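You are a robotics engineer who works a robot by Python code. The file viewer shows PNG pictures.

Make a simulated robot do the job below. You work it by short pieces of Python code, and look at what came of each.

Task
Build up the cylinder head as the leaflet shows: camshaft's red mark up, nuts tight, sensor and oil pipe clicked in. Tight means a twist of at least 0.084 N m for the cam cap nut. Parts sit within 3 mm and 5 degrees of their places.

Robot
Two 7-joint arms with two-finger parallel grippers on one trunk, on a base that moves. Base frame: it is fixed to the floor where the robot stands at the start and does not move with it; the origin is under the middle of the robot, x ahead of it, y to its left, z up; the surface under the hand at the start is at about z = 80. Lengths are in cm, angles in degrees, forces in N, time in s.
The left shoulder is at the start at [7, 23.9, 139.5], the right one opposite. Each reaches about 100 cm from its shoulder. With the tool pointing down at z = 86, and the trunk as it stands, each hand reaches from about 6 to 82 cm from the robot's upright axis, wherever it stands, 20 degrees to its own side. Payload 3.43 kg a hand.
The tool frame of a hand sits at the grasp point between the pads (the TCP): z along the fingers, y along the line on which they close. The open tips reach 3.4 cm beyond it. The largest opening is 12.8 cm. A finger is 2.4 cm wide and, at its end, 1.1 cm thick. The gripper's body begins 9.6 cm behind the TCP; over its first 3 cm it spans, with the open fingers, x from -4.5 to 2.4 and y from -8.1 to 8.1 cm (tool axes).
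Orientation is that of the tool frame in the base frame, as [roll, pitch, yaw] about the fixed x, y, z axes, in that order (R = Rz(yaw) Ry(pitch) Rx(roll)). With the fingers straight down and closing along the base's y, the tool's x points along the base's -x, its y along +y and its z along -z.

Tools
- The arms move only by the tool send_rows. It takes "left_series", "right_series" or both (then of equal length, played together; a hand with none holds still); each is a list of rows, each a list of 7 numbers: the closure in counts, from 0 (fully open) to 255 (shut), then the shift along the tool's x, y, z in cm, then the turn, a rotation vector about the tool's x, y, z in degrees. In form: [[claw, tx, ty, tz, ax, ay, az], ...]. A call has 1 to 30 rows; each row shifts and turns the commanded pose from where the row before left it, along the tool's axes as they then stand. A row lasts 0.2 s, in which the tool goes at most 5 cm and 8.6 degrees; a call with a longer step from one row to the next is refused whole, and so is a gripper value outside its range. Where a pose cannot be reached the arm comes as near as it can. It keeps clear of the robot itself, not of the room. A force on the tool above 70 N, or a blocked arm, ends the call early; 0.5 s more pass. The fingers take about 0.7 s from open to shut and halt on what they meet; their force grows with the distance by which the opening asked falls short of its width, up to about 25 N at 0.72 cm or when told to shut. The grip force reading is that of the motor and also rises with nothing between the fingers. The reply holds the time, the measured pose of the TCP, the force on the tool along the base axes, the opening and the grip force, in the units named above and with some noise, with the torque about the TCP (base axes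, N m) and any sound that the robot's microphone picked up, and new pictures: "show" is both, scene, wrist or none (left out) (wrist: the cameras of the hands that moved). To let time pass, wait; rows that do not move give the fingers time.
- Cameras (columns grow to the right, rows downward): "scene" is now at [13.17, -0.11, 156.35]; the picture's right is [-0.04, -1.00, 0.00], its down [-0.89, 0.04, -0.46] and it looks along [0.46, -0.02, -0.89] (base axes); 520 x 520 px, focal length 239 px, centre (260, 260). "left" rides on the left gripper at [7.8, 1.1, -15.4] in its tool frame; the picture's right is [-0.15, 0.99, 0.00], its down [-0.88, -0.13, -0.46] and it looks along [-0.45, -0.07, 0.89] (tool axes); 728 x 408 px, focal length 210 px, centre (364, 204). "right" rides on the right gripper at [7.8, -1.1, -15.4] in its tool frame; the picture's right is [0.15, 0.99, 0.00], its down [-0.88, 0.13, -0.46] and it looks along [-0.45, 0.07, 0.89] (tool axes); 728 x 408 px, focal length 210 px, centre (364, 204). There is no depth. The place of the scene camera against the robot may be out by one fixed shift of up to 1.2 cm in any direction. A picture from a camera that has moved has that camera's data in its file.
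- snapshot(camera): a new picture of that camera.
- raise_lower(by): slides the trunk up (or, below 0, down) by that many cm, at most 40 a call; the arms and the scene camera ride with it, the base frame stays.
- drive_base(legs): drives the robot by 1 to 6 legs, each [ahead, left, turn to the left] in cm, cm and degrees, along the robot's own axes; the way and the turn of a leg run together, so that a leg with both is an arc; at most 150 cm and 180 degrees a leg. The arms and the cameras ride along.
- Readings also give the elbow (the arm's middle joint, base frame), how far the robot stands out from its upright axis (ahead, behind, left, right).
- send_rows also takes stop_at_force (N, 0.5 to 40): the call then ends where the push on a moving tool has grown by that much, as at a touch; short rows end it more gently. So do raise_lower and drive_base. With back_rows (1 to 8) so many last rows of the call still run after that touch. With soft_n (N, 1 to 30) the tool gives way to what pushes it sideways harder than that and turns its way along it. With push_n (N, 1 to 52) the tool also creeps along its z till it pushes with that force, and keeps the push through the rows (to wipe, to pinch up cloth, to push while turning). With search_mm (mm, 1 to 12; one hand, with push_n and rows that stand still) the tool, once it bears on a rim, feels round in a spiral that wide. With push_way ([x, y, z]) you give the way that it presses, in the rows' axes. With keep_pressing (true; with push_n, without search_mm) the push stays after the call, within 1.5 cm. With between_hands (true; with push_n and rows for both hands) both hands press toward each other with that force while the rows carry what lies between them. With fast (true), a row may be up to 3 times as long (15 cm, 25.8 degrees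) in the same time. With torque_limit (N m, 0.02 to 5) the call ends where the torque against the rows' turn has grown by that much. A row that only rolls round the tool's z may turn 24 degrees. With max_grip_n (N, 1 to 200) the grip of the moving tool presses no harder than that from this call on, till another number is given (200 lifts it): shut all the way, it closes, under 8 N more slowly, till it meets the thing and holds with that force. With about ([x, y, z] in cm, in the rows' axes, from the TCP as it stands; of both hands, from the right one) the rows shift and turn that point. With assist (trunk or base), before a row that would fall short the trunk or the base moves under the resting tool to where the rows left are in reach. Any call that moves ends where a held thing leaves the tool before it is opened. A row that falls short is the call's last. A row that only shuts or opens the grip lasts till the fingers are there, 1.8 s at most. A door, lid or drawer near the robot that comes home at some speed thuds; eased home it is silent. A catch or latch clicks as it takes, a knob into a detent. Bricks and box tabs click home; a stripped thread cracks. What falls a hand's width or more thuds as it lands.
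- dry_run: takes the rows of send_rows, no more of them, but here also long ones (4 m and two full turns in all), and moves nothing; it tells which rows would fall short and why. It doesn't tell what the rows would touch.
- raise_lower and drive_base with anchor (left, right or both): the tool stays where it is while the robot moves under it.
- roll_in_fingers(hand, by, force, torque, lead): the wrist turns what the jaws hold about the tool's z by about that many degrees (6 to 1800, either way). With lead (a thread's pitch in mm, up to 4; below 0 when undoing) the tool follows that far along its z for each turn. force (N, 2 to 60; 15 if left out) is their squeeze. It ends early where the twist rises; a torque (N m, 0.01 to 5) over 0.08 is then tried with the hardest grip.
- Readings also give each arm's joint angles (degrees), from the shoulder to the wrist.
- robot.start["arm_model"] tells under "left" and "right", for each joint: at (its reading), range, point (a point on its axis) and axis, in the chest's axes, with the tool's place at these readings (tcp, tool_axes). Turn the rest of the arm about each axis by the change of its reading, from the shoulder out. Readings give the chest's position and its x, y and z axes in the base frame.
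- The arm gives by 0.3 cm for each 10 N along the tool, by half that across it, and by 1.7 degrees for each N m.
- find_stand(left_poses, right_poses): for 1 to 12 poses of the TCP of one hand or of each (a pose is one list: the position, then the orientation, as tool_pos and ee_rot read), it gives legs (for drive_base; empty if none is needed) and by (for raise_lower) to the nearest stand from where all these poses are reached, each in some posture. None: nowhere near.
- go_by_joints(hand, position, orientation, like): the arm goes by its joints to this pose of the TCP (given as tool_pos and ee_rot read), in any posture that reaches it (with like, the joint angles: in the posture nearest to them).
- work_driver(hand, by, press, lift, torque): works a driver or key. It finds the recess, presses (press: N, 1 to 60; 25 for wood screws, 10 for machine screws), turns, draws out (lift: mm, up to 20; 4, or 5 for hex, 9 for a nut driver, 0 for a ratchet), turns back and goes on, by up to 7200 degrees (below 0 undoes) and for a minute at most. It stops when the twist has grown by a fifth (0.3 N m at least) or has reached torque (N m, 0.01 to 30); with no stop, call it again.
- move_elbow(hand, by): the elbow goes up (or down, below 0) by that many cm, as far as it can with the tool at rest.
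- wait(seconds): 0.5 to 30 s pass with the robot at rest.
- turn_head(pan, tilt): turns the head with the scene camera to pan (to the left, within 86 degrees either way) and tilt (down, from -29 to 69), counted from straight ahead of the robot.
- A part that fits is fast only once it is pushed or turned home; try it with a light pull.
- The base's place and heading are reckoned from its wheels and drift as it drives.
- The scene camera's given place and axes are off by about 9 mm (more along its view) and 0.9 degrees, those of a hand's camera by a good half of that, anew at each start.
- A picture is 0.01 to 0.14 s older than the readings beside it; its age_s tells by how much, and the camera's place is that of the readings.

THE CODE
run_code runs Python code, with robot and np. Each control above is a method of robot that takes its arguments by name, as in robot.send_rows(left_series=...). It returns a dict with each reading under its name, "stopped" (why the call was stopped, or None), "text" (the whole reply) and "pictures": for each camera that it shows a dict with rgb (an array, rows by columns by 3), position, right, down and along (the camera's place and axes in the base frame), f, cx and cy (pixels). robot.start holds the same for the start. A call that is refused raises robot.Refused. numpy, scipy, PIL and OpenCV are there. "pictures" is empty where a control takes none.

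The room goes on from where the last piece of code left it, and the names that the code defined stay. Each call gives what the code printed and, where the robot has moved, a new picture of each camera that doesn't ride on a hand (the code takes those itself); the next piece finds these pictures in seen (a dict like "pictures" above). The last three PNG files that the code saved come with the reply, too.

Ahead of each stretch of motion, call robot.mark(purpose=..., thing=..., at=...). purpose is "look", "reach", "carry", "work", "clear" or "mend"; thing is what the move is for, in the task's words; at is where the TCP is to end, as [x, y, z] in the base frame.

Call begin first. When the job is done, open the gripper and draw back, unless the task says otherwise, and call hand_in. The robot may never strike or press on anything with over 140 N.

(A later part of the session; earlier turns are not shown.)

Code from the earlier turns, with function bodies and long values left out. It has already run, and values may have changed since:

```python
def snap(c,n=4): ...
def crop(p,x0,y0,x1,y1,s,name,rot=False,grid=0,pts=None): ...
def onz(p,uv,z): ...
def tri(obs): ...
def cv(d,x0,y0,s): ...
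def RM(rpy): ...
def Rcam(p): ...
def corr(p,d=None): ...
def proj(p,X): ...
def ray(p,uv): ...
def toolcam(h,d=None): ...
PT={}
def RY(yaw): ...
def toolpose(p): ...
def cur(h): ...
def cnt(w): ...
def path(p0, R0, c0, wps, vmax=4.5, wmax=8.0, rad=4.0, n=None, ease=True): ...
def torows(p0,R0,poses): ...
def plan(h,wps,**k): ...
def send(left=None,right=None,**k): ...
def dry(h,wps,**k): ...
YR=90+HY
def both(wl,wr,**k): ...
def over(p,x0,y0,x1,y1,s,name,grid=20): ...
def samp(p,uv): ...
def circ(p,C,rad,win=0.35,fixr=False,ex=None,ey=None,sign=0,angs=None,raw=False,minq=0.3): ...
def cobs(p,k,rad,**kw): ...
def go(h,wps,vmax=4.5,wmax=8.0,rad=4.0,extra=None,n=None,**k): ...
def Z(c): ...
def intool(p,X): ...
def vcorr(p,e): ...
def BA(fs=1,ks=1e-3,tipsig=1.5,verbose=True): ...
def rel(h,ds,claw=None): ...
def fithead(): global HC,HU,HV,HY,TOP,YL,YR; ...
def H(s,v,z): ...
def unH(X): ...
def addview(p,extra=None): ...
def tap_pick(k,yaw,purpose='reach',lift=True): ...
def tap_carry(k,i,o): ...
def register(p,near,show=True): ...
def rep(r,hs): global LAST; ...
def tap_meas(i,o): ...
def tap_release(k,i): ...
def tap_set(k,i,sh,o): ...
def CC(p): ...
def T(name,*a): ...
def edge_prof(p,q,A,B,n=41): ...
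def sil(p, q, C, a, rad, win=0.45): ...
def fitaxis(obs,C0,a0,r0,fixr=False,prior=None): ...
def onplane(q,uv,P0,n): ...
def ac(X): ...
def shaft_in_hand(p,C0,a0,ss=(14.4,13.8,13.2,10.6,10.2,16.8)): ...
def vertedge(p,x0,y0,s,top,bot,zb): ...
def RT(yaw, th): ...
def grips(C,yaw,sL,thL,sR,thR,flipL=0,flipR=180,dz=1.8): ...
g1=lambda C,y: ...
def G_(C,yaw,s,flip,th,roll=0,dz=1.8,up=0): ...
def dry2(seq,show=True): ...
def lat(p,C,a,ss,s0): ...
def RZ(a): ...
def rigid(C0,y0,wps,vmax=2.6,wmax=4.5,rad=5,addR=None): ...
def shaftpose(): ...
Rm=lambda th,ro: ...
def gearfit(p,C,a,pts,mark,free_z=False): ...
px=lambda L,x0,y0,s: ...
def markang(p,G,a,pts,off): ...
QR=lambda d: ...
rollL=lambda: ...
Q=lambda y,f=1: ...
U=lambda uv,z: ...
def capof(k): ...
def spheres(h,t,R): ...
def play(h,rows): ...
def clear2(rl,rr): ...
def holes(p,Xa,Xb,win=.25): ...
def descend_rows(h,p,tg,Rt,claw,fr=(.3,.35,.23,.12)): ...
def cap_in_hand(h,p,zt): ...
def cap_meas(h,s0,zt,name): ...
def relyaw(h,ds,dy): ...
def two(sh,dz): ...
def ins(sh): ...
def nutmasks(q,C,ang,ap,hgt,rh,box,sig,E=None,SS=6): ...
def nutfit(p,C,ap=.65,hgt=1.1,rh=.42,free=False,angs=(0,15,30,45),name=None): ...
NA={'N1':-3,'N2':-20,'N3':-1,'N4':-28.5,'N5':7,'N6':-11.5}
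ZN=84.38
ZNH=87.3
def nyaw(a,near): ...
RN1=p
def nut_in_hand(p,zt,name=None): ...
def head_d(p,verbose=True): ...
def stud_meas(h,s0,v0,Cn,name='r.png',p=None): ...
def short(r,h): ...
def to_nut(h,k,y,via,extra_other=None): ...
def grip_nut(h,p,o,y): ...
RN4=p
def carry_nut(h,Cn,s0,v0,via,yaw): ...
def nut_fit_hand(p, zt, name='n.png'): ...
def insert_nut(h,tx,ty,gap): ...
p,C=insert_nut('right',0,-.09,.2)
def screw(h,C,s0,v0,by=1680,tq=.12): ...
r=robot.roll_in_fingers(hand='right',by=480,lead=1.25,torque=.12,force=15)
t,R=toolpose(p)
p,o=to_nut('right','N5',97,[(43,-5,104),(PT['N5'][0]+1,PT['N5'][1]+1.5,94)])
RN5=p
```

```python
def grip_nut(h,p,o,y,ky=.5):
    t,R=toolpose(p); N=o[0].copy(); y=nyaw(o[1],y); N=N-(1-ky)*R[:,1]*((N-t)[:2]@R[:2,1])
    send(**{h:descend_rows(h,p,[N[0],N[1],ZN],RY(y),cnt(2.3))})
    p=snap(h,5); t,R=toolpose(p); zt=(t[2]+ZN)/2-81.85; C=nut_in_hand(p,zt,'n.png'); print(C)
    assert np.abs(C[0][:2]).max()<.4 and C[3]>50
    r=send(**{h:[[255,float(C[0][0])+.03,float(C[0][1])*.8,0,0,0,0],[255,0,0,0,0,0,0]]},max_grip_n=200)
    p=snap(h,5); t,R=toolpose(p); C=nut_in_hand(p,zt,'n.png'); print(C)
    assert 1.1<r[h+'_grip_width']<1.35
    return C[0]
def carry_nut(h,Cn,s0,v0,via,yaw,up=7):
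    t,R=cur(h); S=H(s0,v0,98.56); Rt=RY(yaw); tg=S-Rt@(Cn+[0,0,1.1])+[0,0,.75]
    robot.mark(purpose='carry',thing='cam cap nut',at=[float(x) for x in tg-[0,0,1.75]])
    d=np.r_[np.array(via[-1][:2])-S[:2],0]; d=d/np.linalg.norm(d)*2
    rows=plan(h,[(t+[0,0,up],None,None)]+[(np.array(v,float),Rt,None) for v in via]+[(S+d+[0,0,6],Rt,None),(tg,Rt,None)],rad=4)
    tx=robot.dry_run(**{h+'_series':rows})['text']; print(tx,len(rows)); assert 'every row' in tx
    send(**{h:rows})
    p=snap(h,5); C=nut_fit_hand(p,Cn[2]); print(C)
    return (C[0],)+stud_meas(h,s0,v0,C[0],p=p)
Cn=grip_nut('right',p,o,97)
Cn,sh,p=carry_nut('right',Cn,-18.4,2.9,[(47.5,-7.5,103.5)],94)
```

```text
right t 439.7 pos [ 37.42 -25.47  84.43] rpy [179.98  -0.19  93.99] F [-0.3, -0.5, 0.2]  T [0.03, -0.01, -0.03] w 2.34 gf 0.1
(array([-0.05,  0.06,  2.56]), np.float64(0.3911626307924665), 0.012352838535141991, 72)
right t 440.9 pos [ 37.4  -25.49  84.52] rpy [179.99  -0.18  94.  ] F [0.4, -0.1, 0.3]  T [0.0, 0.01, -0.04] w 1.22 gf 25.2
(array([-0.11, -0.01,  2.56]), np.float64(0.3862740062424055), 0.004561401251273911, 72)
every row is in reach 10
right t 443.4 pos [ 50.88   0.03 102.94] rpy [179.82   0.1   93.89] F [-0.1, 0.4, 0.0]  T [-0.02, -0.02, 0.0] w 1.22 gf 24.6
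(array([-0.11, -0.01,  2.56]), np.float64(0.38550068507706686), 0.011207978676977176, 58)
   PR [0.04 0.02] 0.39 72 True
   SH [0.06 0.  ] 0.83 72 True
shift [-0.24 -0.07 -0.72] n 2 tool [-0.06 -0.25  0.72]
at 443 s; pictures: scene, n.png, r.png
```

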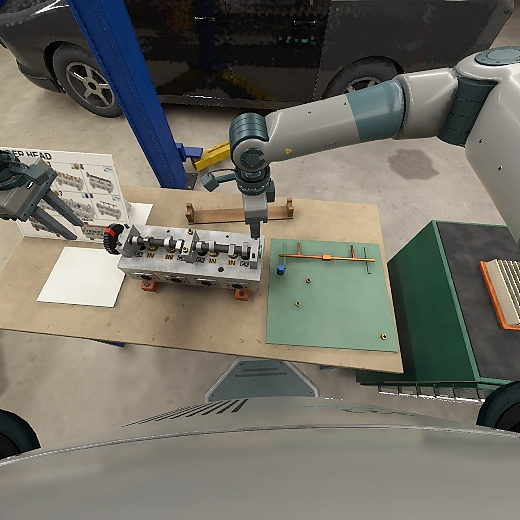

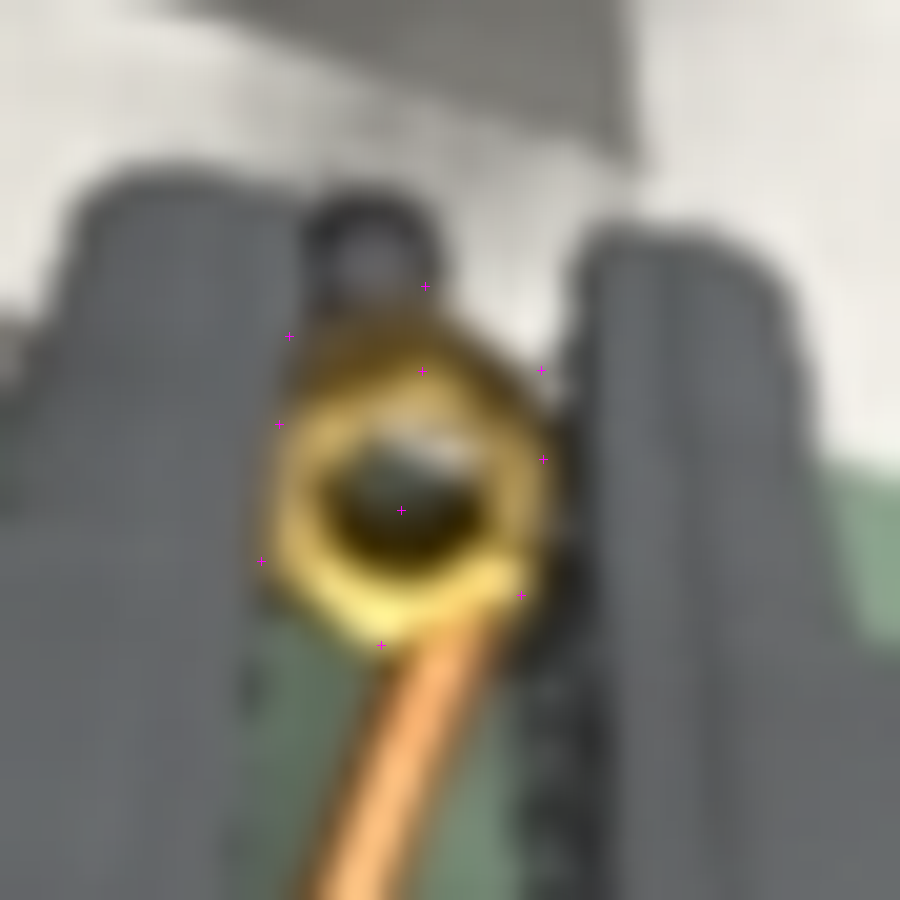

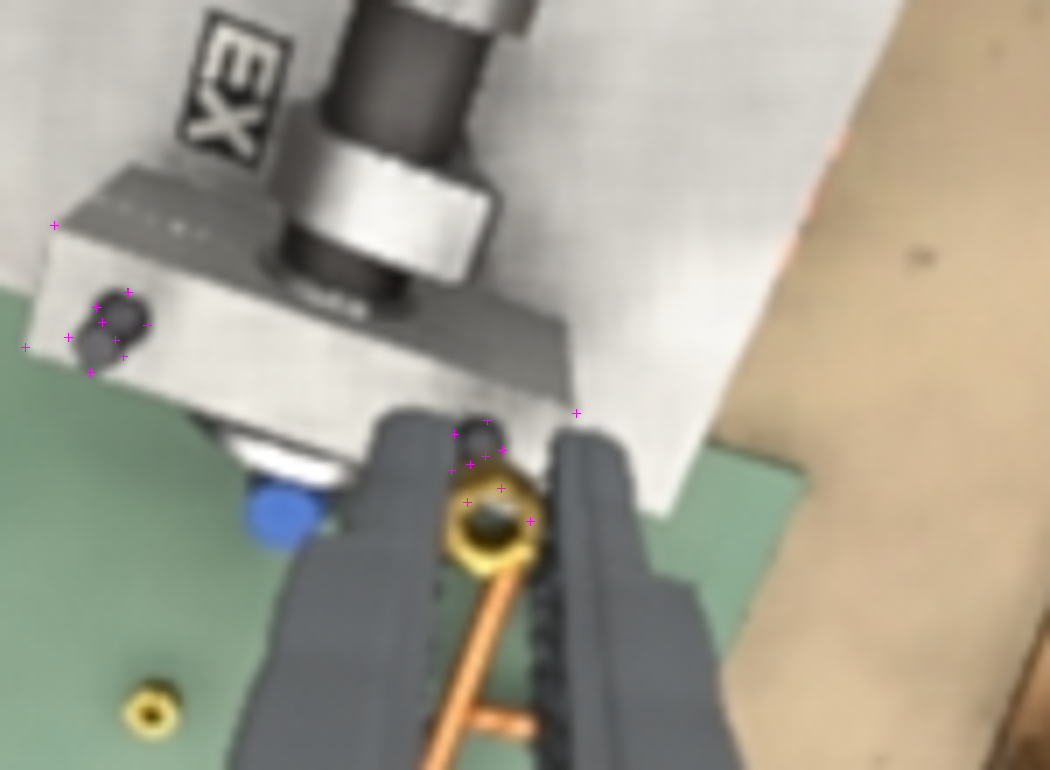

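```python
Cn=np.array([-.06,-.01,2.56]); sh,p=stud_meas('right',-18.4,2.9,Cn,p=p)
r=send(right=rel('right',two(sh*1.1,-.45)))
sh,p=stud_meas('right',-18.4,2.9,Cn); print(nut_fit_hand(p,2.56))
```

```text
PR [0.04 0.02] 0.39 72 True
   SH [0.06 0.  ] 0.83 72 True
shift [-0.24 -0.13 -0.72] n 2 tool [-0.11 -0.25  0.72]
right t 445.0 pos [ 50.6   -0.06 102.34] rpy [179.73   0.13  93.89] F [0.3, -0.6, 0.5]  T [0.01, -0.01, 0.02] w 1.22 gf 24.8
   PR [0.06 0.01] 0.39 72 True
   SH [0.11 0.  ] 0.83 72 True
shift [ 0.06 -0.04 -0.12] n 2 tool [-0.05  0.06  0.12]
(array([-0.08, -0.01,  2.56]), np.float64(0.4048590204625755), 0.012938513812016189, 61)
at 445 s; pictures: scene, r.png, n.png
```

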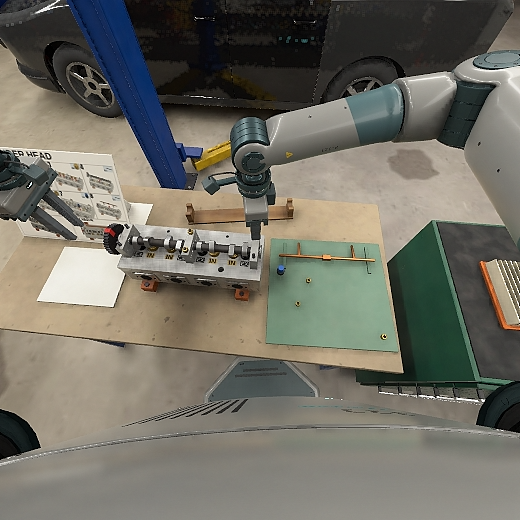

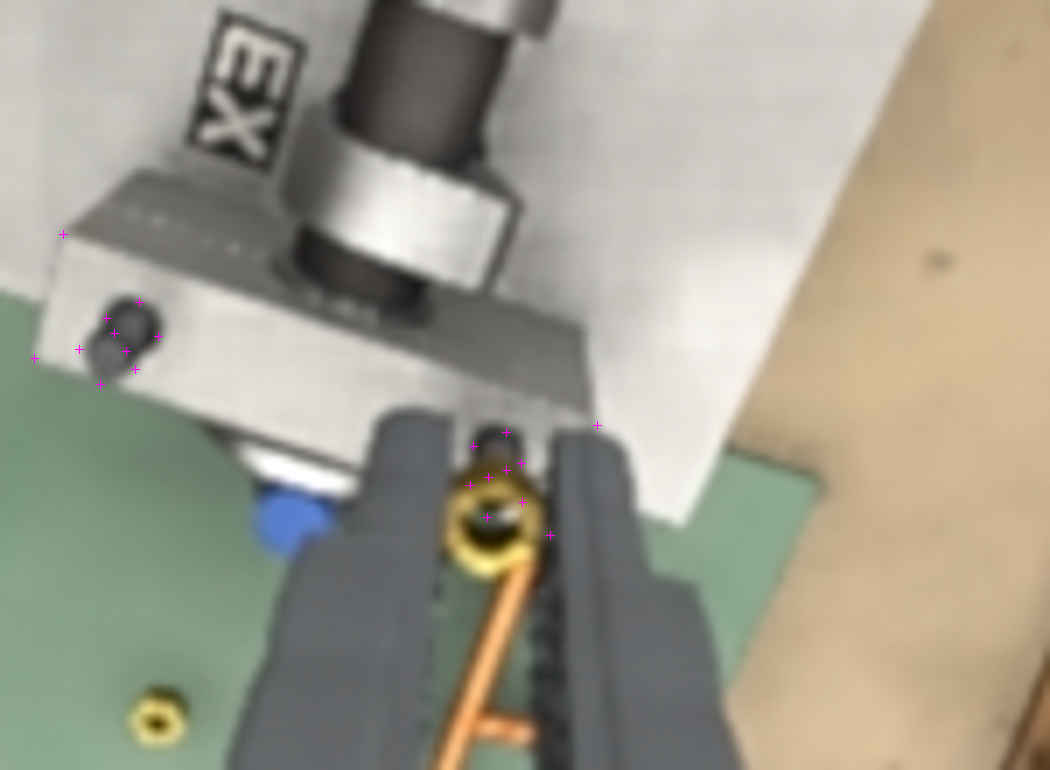

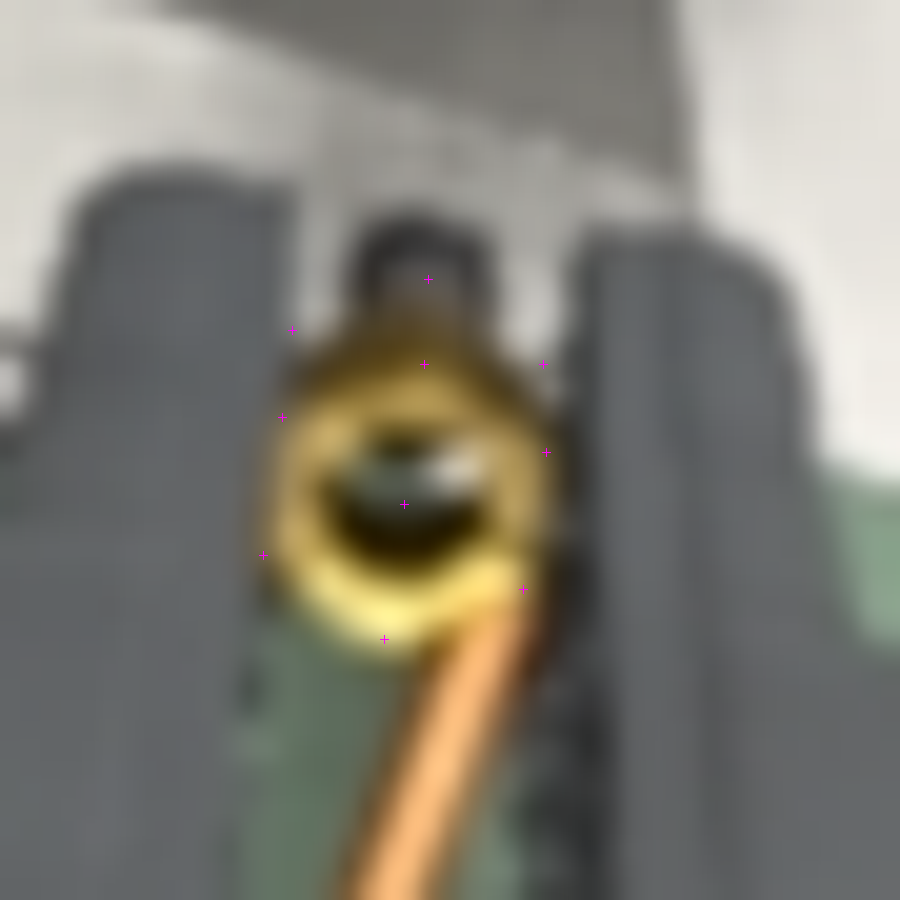

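```python
def screw(h,C,s0,v0,tq=.12):
    robot.mark(purpose='work',thing='cam cap nut',at=[float(x) for x in H(s0,v0,100.7)])
    if abs(C[0][0])>.14:
        send(**{h:[[cnt(2.1),0,0,0,0,0,0],[cnt(2.1),float(C[0][0])*.8,0,0,0,0,0]]})
    tot=0
    for by in (1080,600):
        r=robot.roll_in_fingers(hand=h,by=by,lead=1.25,torque=tq,force=15); short(r,h)
        if r['stopped']: break
    p=snap(h,5); t,R=toolpose(p); print(t,nut_fit_hand(p,t[2]-98.16)); crop(p,270,80,460,240,6,'r.png'); return p
p,C=insert_nut('right',-.01,.03,.2)
assert abs(C[0][2]-Cn[2])<.2
p=screw('right',C,-18.4,2.9)
```

```text
right t 447.6 pos [ 50.62  -0.16 101.12] rpy [179.66   0.1   93.93] F [-0.6, 0.3, -1.0]  T [0.04, -0.03, -0.01] w 1.22 gf 25.0
  stopped: stopped in row 10 (right hand): the force on the tool changed by as much as was asked; the commanded pose now lies on the row's line, as far along as the tool got ["stopped in row 10 (right hand): the force on the tool changed by as much as was asked; the commanded pose now lies on the row's line, as far along as the tool got"]
z 101.12089927221564
(array([-0.04, -0.01,  2.46]), np.float64(0.40240789254282555), 0.01023399738048153, 72)
['t: 511.2', 'fingers rolled: 1080.0', 'strokes: 8'] [50.67, -0.1, 100.95] [179.6, 1.0, 93.7] 2.12 [0.0, 0.2, 0.1] [73.7, 17.4, -92.4, 107.2, -107.5, 88.5, -3.2]
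['t: 549.2', 'fingers rolled: 371.0', 'strokes: 6', 'stopped: the twist at the wrist rose to the torque asked for'] [50.7, -0.11, 100.94] [-179.9, 0.7, 76.9] 2.12 [-0.1, -1.0, -0.1] [71.2, 17.6, -89.1, 106.9, -108.5, 91.0, 12.3]
[ 50.62  -0.26 100.95] (array([ 0.01, -0.01,  2.79]), np.float64(0.4120515277776349), 0.010547327782101878, 69)
at 549 s; pictures: scene, n.png, r.png
```

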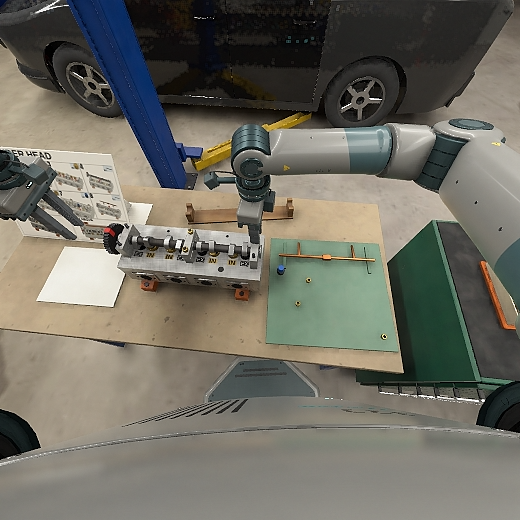

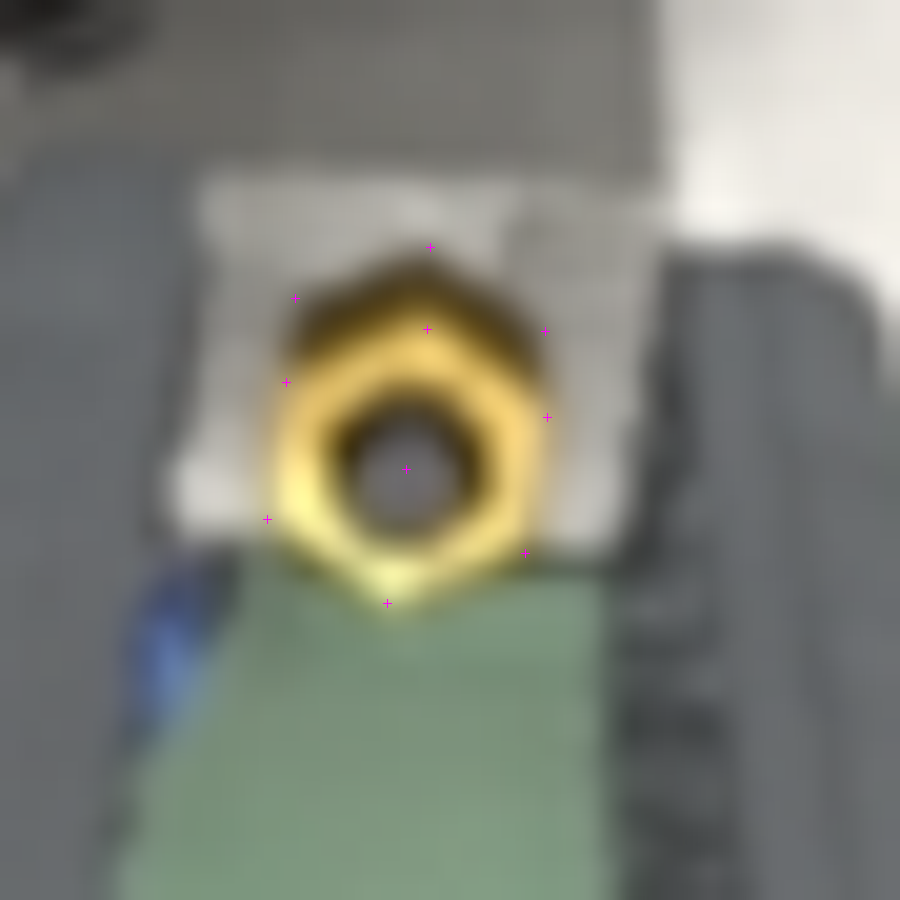

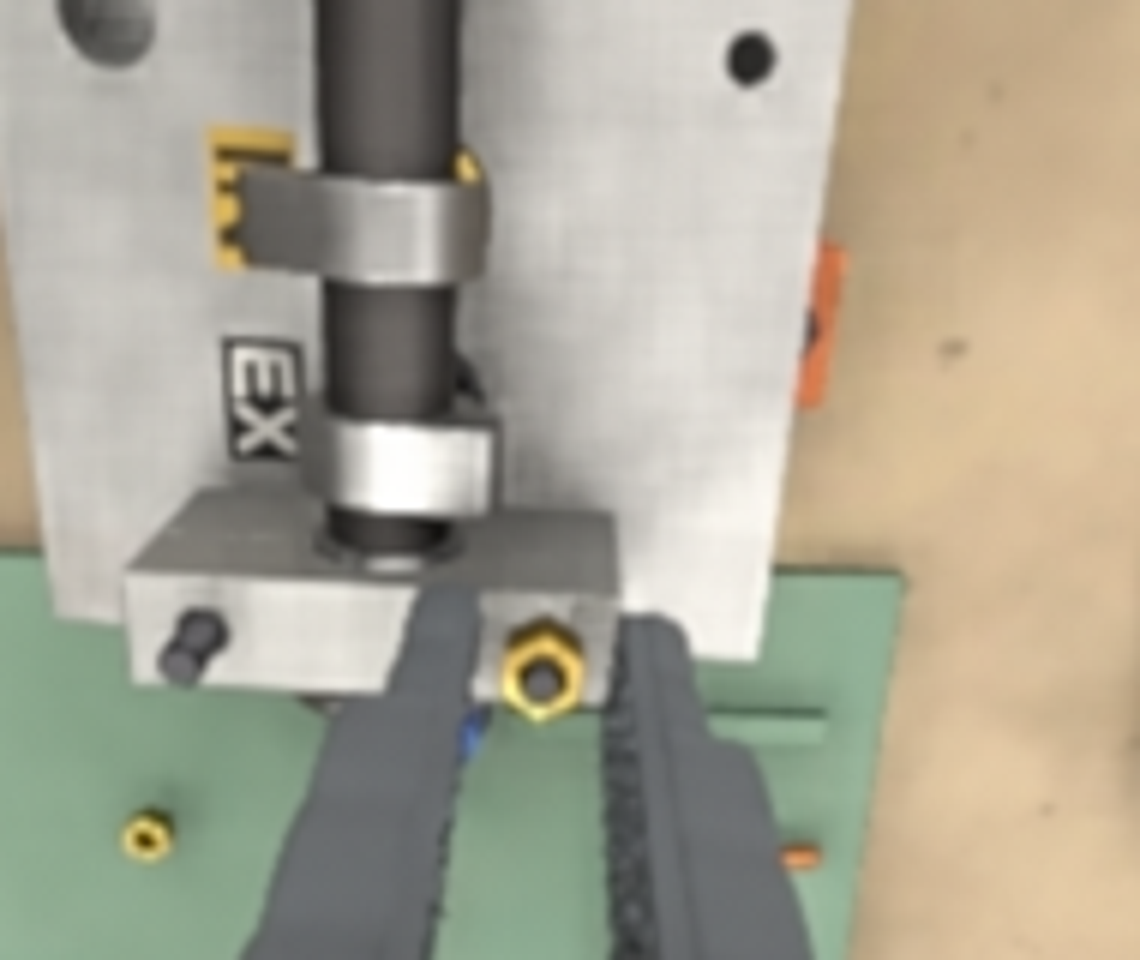

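```python
p,o=to_nut('right','N6',78.5,[(46,-7,103),(29,-31,93)])
crop(p,230,60,500,260,4,'r.png')
```

```text
every row is in reach 13
right t 553.1 pos [ 24.98 -35.66  87.16] rpy [179.94  -0.35  78.56] F [0.2, -0.1, -0.1]  T [-0.03, -0.01, -0.01] w 3.41 gf 0.0
(array([ 25.17, -35.99,  81.84]), np.float64(-10.83977277207623), np.float64(10.3), array([], dtype=float64), np.float64(22.8))
at 553 s; pictures: scene, n.png, r.png
```

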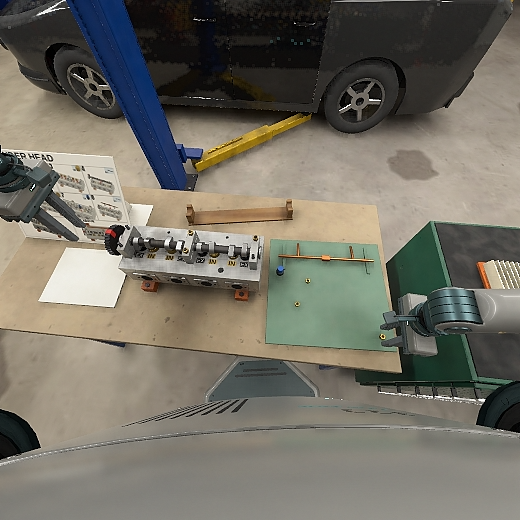

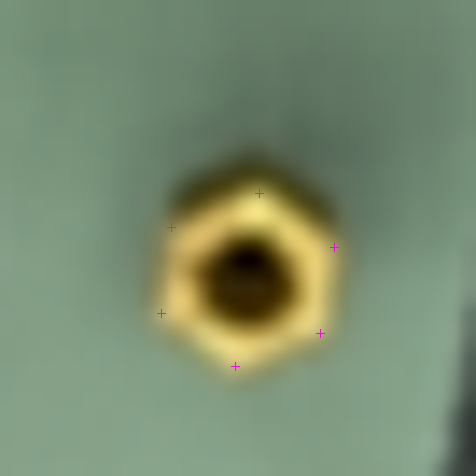

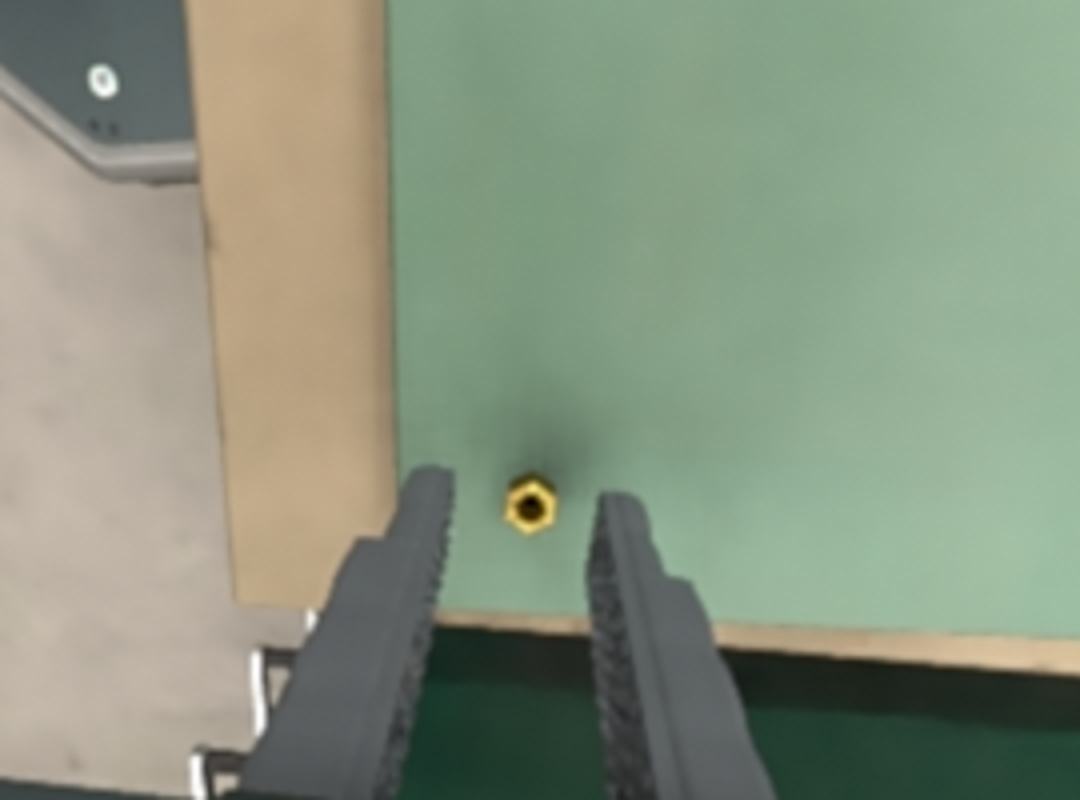

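```python
Cn=grip_nut('right',p,o,78.5)
Cn,sh,p=carry_nut('right',Cn,-18.4,-2.9,[(41.5,-7,103.5)],YR,up=4)
```

```text
right t 554.3 pos [ 25.11 -36.07  84.25] rpy [179.97   0.27  79.02] F [0.2, -0.6, 0.0]  T [-0.01, 0.01, 0.01] w 2.34 gf 0.2
(array([0.01, 0.12, 2.46]), np.float64(0.3985597965488788), 0.015003404916437812, 72)
right t 554.7 pos [ 25.08 -35.99  84.3 ] rpy [179.96   0.25  79.07] F [-0.2, -0.2, 0.3]  T [-0.04, 0.0, 0.0] w 1.21 gf 24.9
(array([-0.03,  0.01,  2.46]), np.float64(0.4057062451634111), 0.011329872979084582, 72)
every row is in reach 13
right t 558.6 pos [ 44.95   0.63 102.85] rpy [179.62  -0.17  81.07] F [-0.7, 0.0, 0.3]  T [0.0, 0.0, -0.03] w 1.21 gf 25.3
(array([-0.  , -0.01,  2.46]), np.float64(0.40984325615064), 0.013613613254228552, 72)
   PR [-0.01 -0.07] 0.39 72 True
   SH [ 0.01 -0.09] 0.83 72 True
shift [-0.12 -0.03 -0.73] n 2 tool [-0.05 -0.12  0.73]
at 559 s; pictures: scene, n.png, r.png
```

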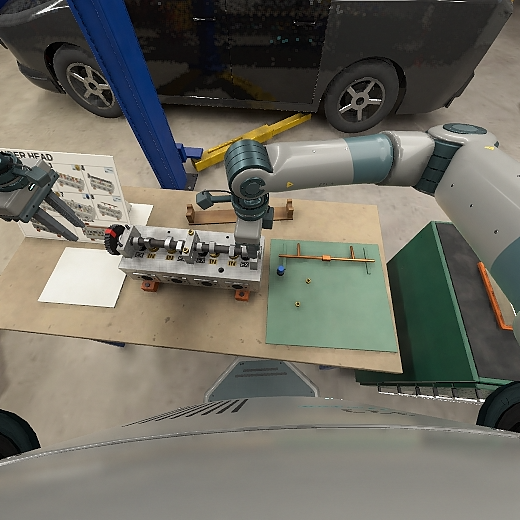

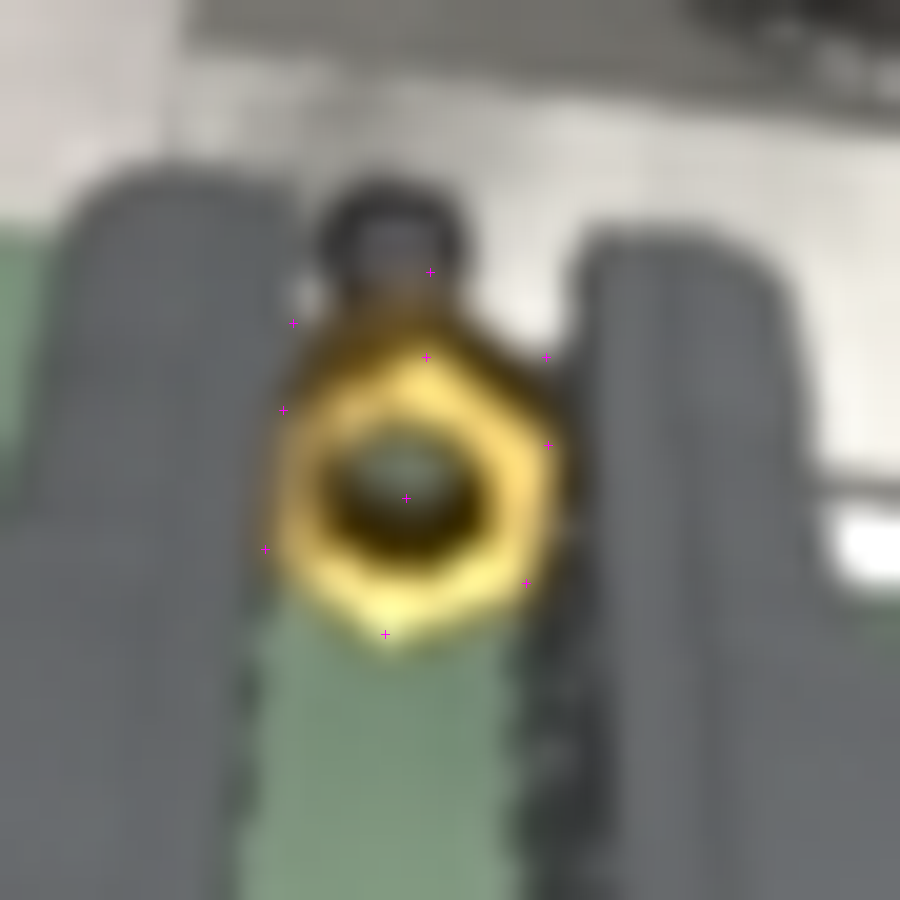

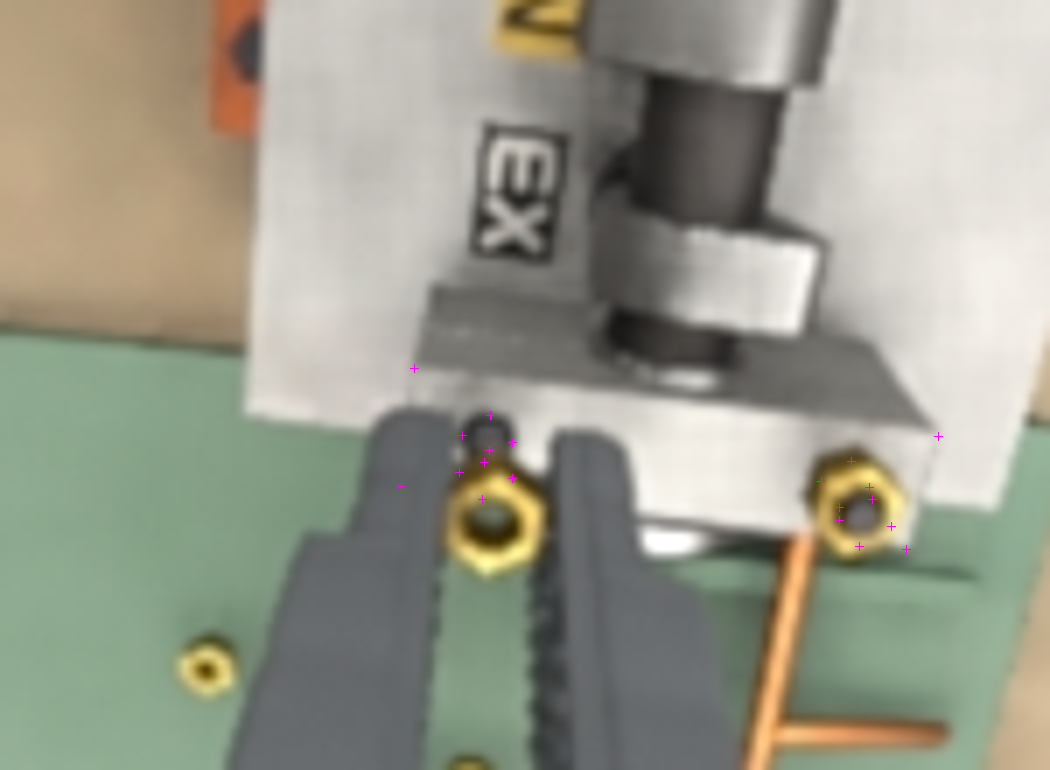

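```python
p,C=insert_nut('right',-.01,-.12,.7)
assert abs(C[0][2]-Cn[2])<.2
p=screw('right',C,-18.4,-2.9)
```

```text
right t 561.8 pos [ 44.86   0.46 100.96] rpy [179.79  -0.14  81.09] F [-1.2, 1.3, 2.0]  T [-0.04, 0.04, 0.0] w 1.21 gf 25.2
z 100.95514990490429
(array([ 0.07, -0.01,  2.3 ]), np.float64(0.40988114922265), 0.011382136660585934, 72)
['t: 627.1', 'fingers rolled: 1080.0', 'strokes: 8'] [44.87, 0.64, 100.72] [180.0, 0.1, 81.5] 2.15 [-0.1, -0.4, -0.6] [69.4, 17.0, -91.0, 115.4, -111.0, 92.1, 16.6]
['t: 657.9', 'fingers rolled: 351.0', 'strokes: 5', 'stopped: the twist at the wrist rose to the torque asked for'] [44.89, 0.68, 100.69] [-179.7, 0.8, 65.6] 2.19 [-0.2, 1.0, 1.2] [66.8, 16.6, -87.9, 114.7, -111.8, 95.4, 31.2]
[ 44.97   0.53 100.73] (array([ 0.04, -0.  ,  2.57]), np.float64(0.41496581070808497), 0.010883307163143813, 72)
at 658 s; pictures: scene, n.png, r.png
```

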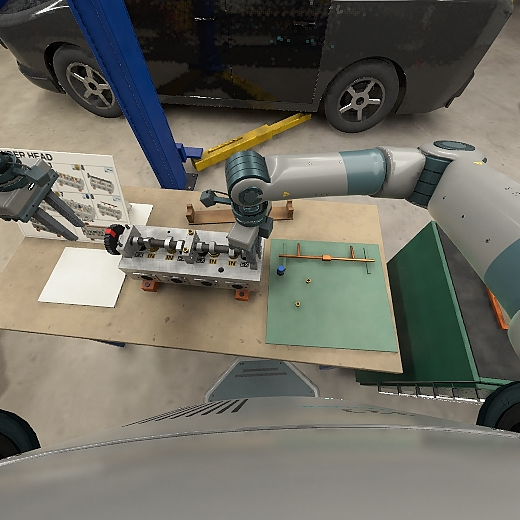

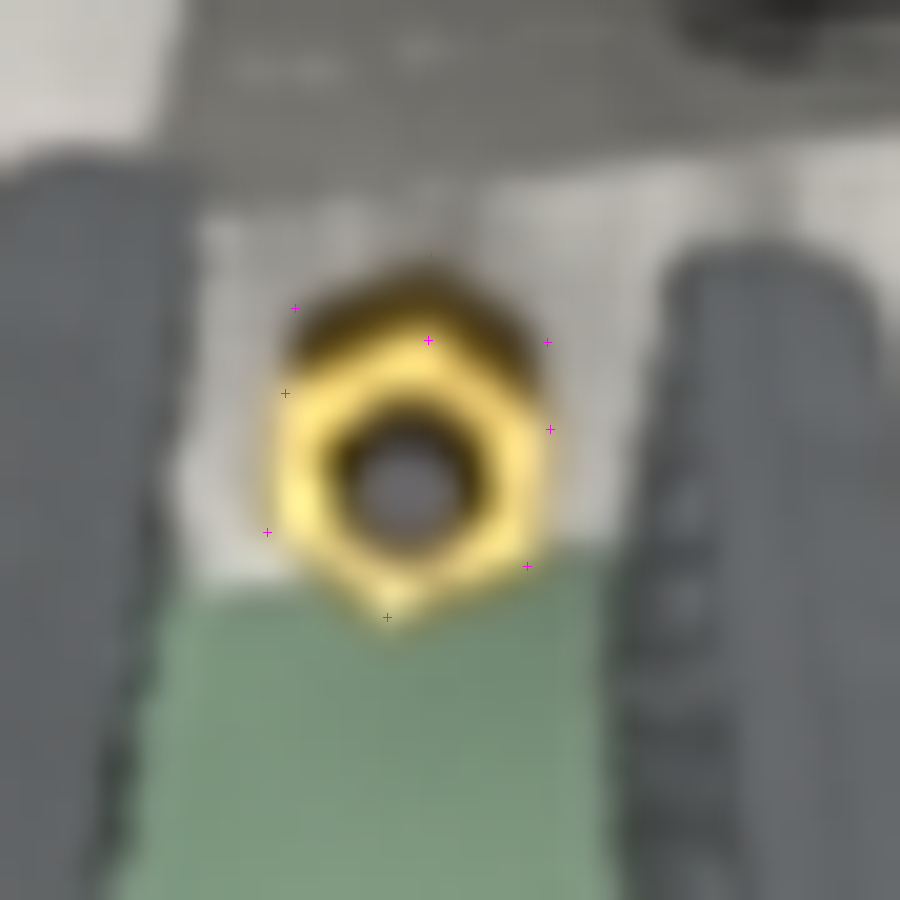

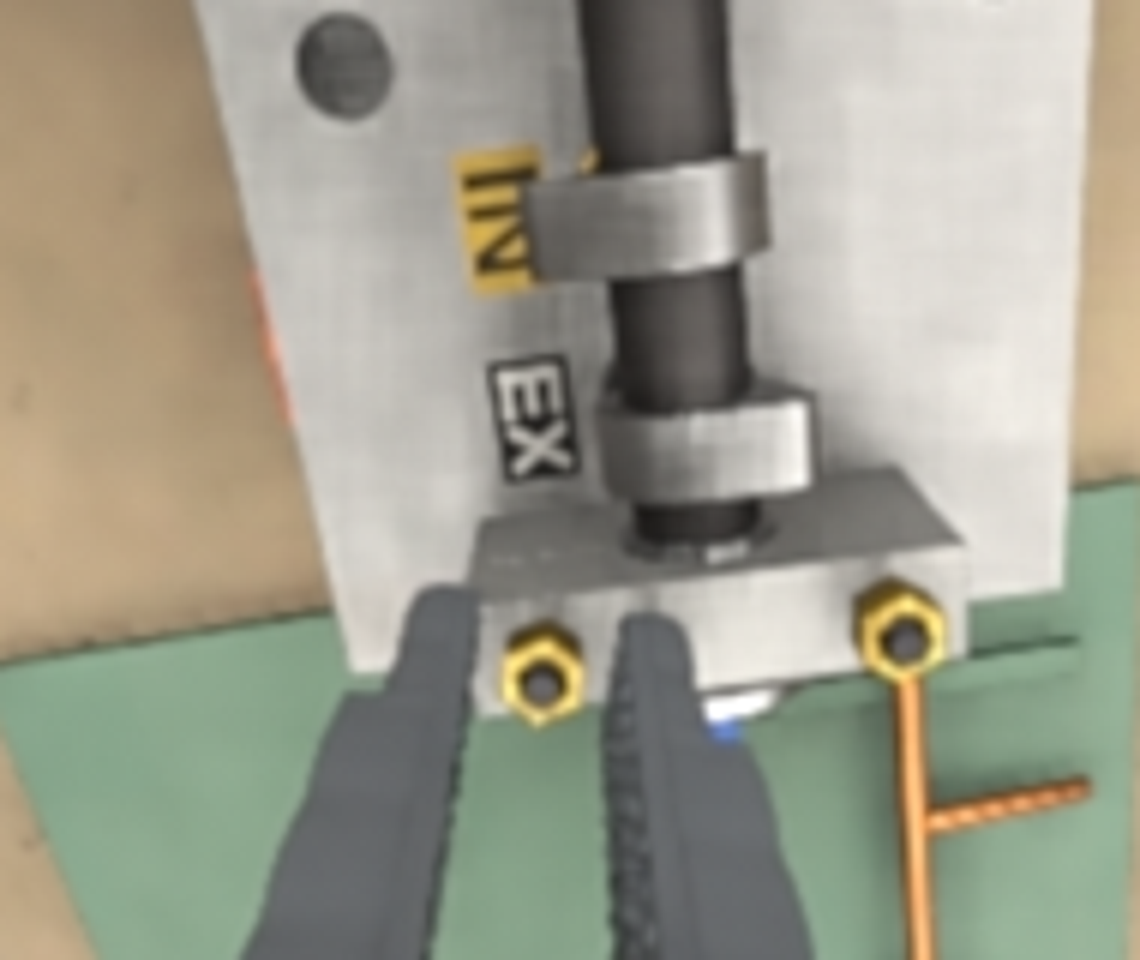

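```python
l=snap('left',5); 
crop(l,0,0,728,408,1.6,'l.png')
crop(RN4,380,0,728,300,3,'r.png',grid=20)
crop(RN1,300,40,560,260,4,'n.png',grid=20)
```

```text
at 658 s; pictures: l.png, r.png, n.png
```

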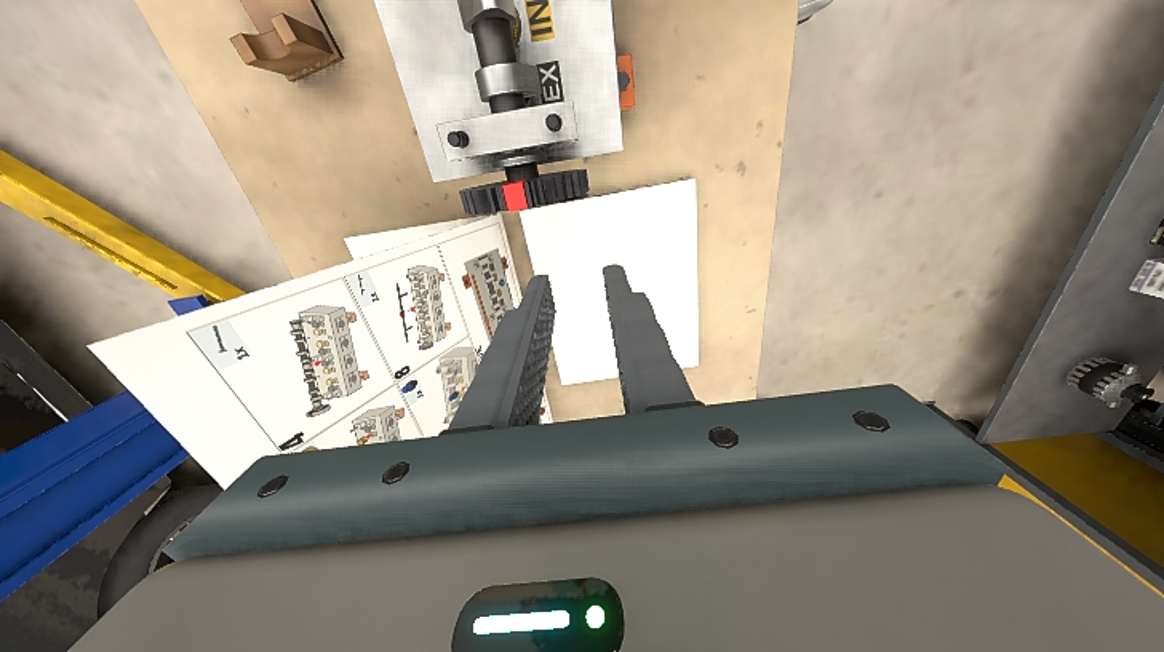

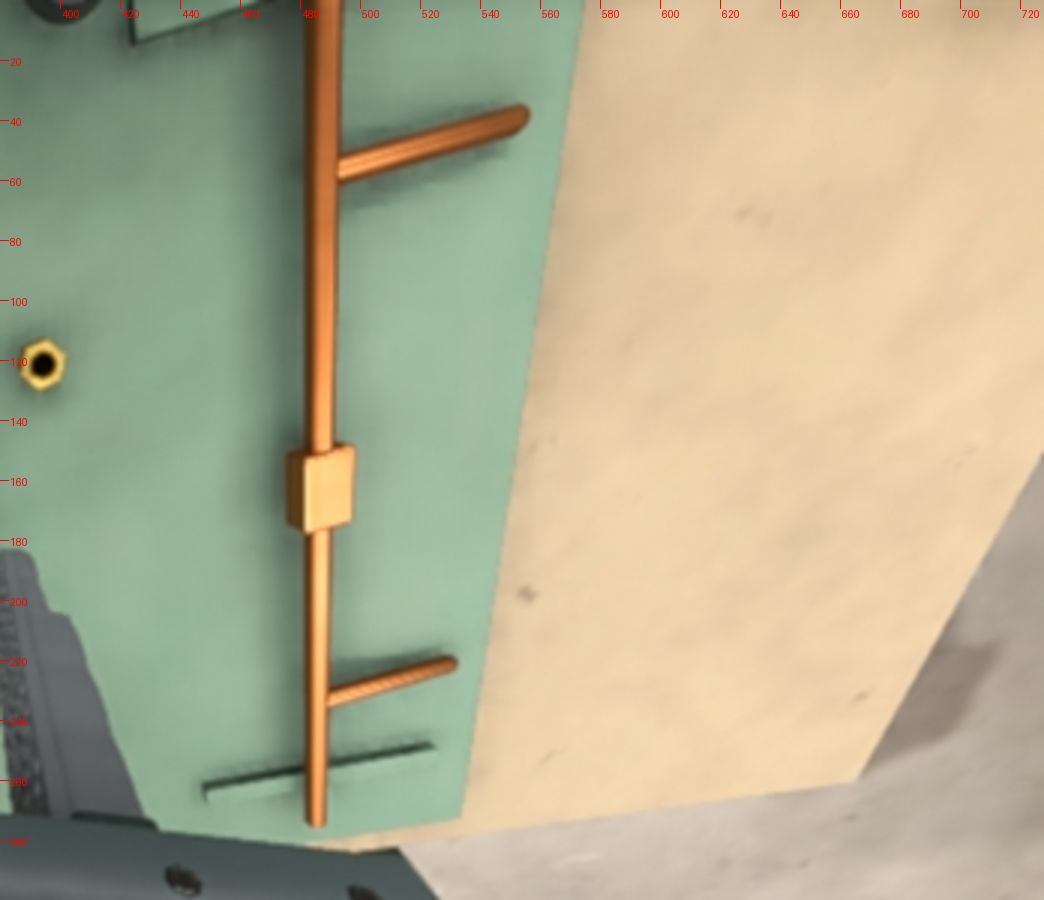

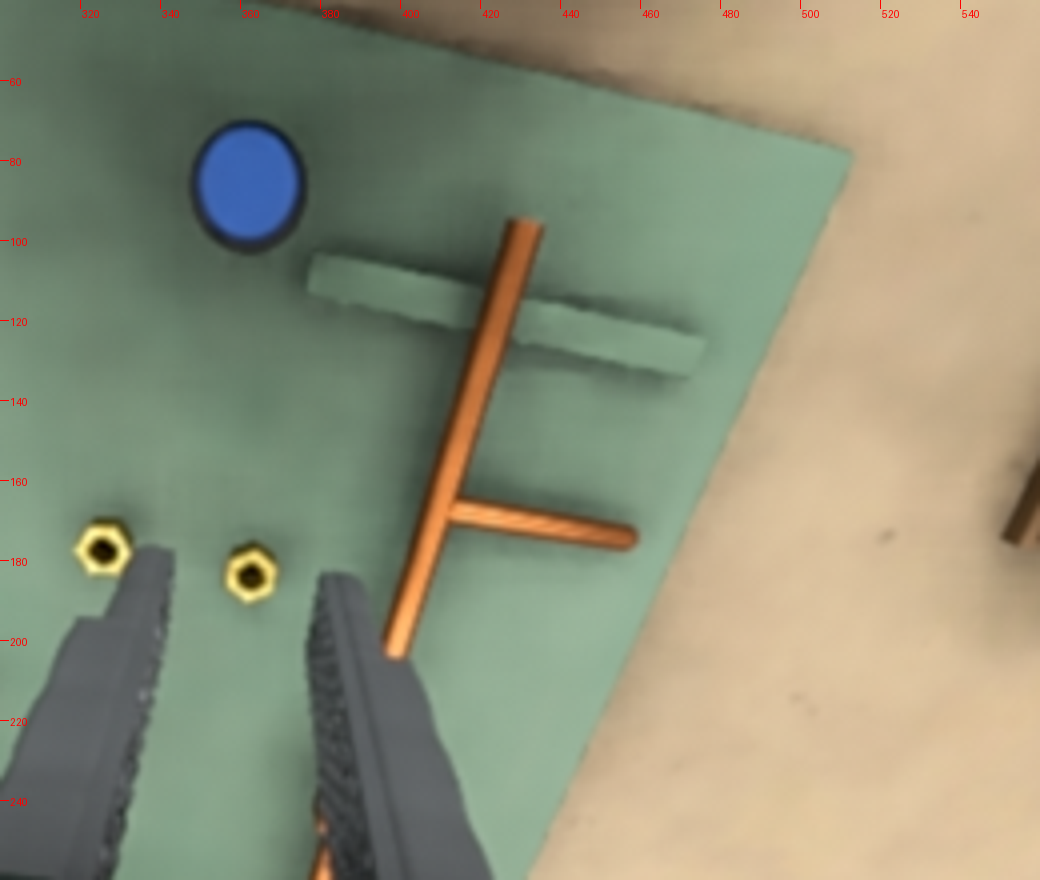

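```python
for nk in ('N2','N3'):
    for P_ in (RN1,RN4,RN5): print(nk,nutfit(P_,PT[nk],ap=.635))
tr,Rr=cur('right'); N=PT['N3']
wr=[(np.r_[tr[:2],104],None,cnt(2.6)),((45,-20,104),RY(81),None),((44,-46,100),RY(81),cnt(4))]
wl=[((42,12,105.5),RY(-91),cnt(3.4)),((36.6,-10,97),None,None),((N[0],N[1],ZNH),None,None)]
rl,rr=both(wl,wr); print(len(rl),clear2(rl,rr)); print(robot.dry_run(left_series=rl,right_series=rr)['text'])
```

```text
N2 (array([ 43.8 , -16.59,  81.85]), np.float64(29.694956216308498), np.float64(12.3), array([], dtype=float64), np.float64(22.4))
N2 (array([ 43.74, -16.73,  81.85]), np.float64(-25.40167189917878), np.float64(7.3), array([], dtype=float64), np.float64(19.9))
N2 (array([ 43.68, -16.61,  81.85]), np.float64(29.799672083826856), np.float64(7.2), array([], dtype=float64), np.float64(19.4))
N3 (array([ 36.32, -12.31,  81.85]), np.float64(1.5059073289525564), np.float64(7.5), array([], dtype=float64), np.float64(20.2))
N3 (array([ 36.23, -12.4 ,  81.85]), np.float64(-0.6961665311859662), np.float64(6.9), array([], dtype=float64), np.float64(19.3))
N3 (array([ 36.14, -12.29,  81.85]), np.float64(-0.08921913048720853), np.float64(8.0), array([], dtype=float64), np.float64(16.7))
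17 [20.6 18.  16.4 15.3 14.3 13.3 12.3 11.4 10.7 10.1  9.7  9.4  9.3  9.7 11.7 15.1 16.9]
every row is in reach
at 658 s; pictures: scene
```

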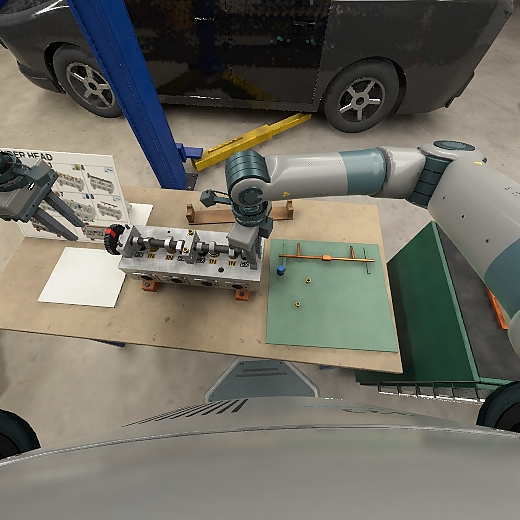

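```python
NA['N2']=-28; NA['N3']=0
robot.mark(purpose='reach',thing='cam cap nut',at=[float(N[0]),float(N[1]),ZN])
r=send(left=rl,right=rr)
p=snap('left',5); LN3=p; o=nutfit(p,N,angs=(-10,10),ap=.635,name='n.png'); print(o)
crop(p,0,0,728,300,1.6,'l.png')
RW=snap('right',5); crop(RW,0,0,728,300,1.6,'r.png')
```

```text
left t 662.8 pos [ 36.24 -12.13  87.06] rpy [179.96  -0.01 -91.14] F [0.6, 0.0, 0.0]  T [0.01, -0.02, 0.0] w 3.34 gf 0.2
right t 662.8 pos [ 43.71 -45.81  99.68] rpy [179.88  -0.34  80.74] F [-0.1, -0.6, 0.4]  T [0.0, 0.0, 0.0] w 3.96 gf 0.2
(array([ 36.12, -12.36,  81.85]), np.float64(0.16580845447193227), np.float64(12.1), array([], dtype=float64), np.float64(20.9))
at 663 s; pictures: scene, n.png, l.png, r.png
```

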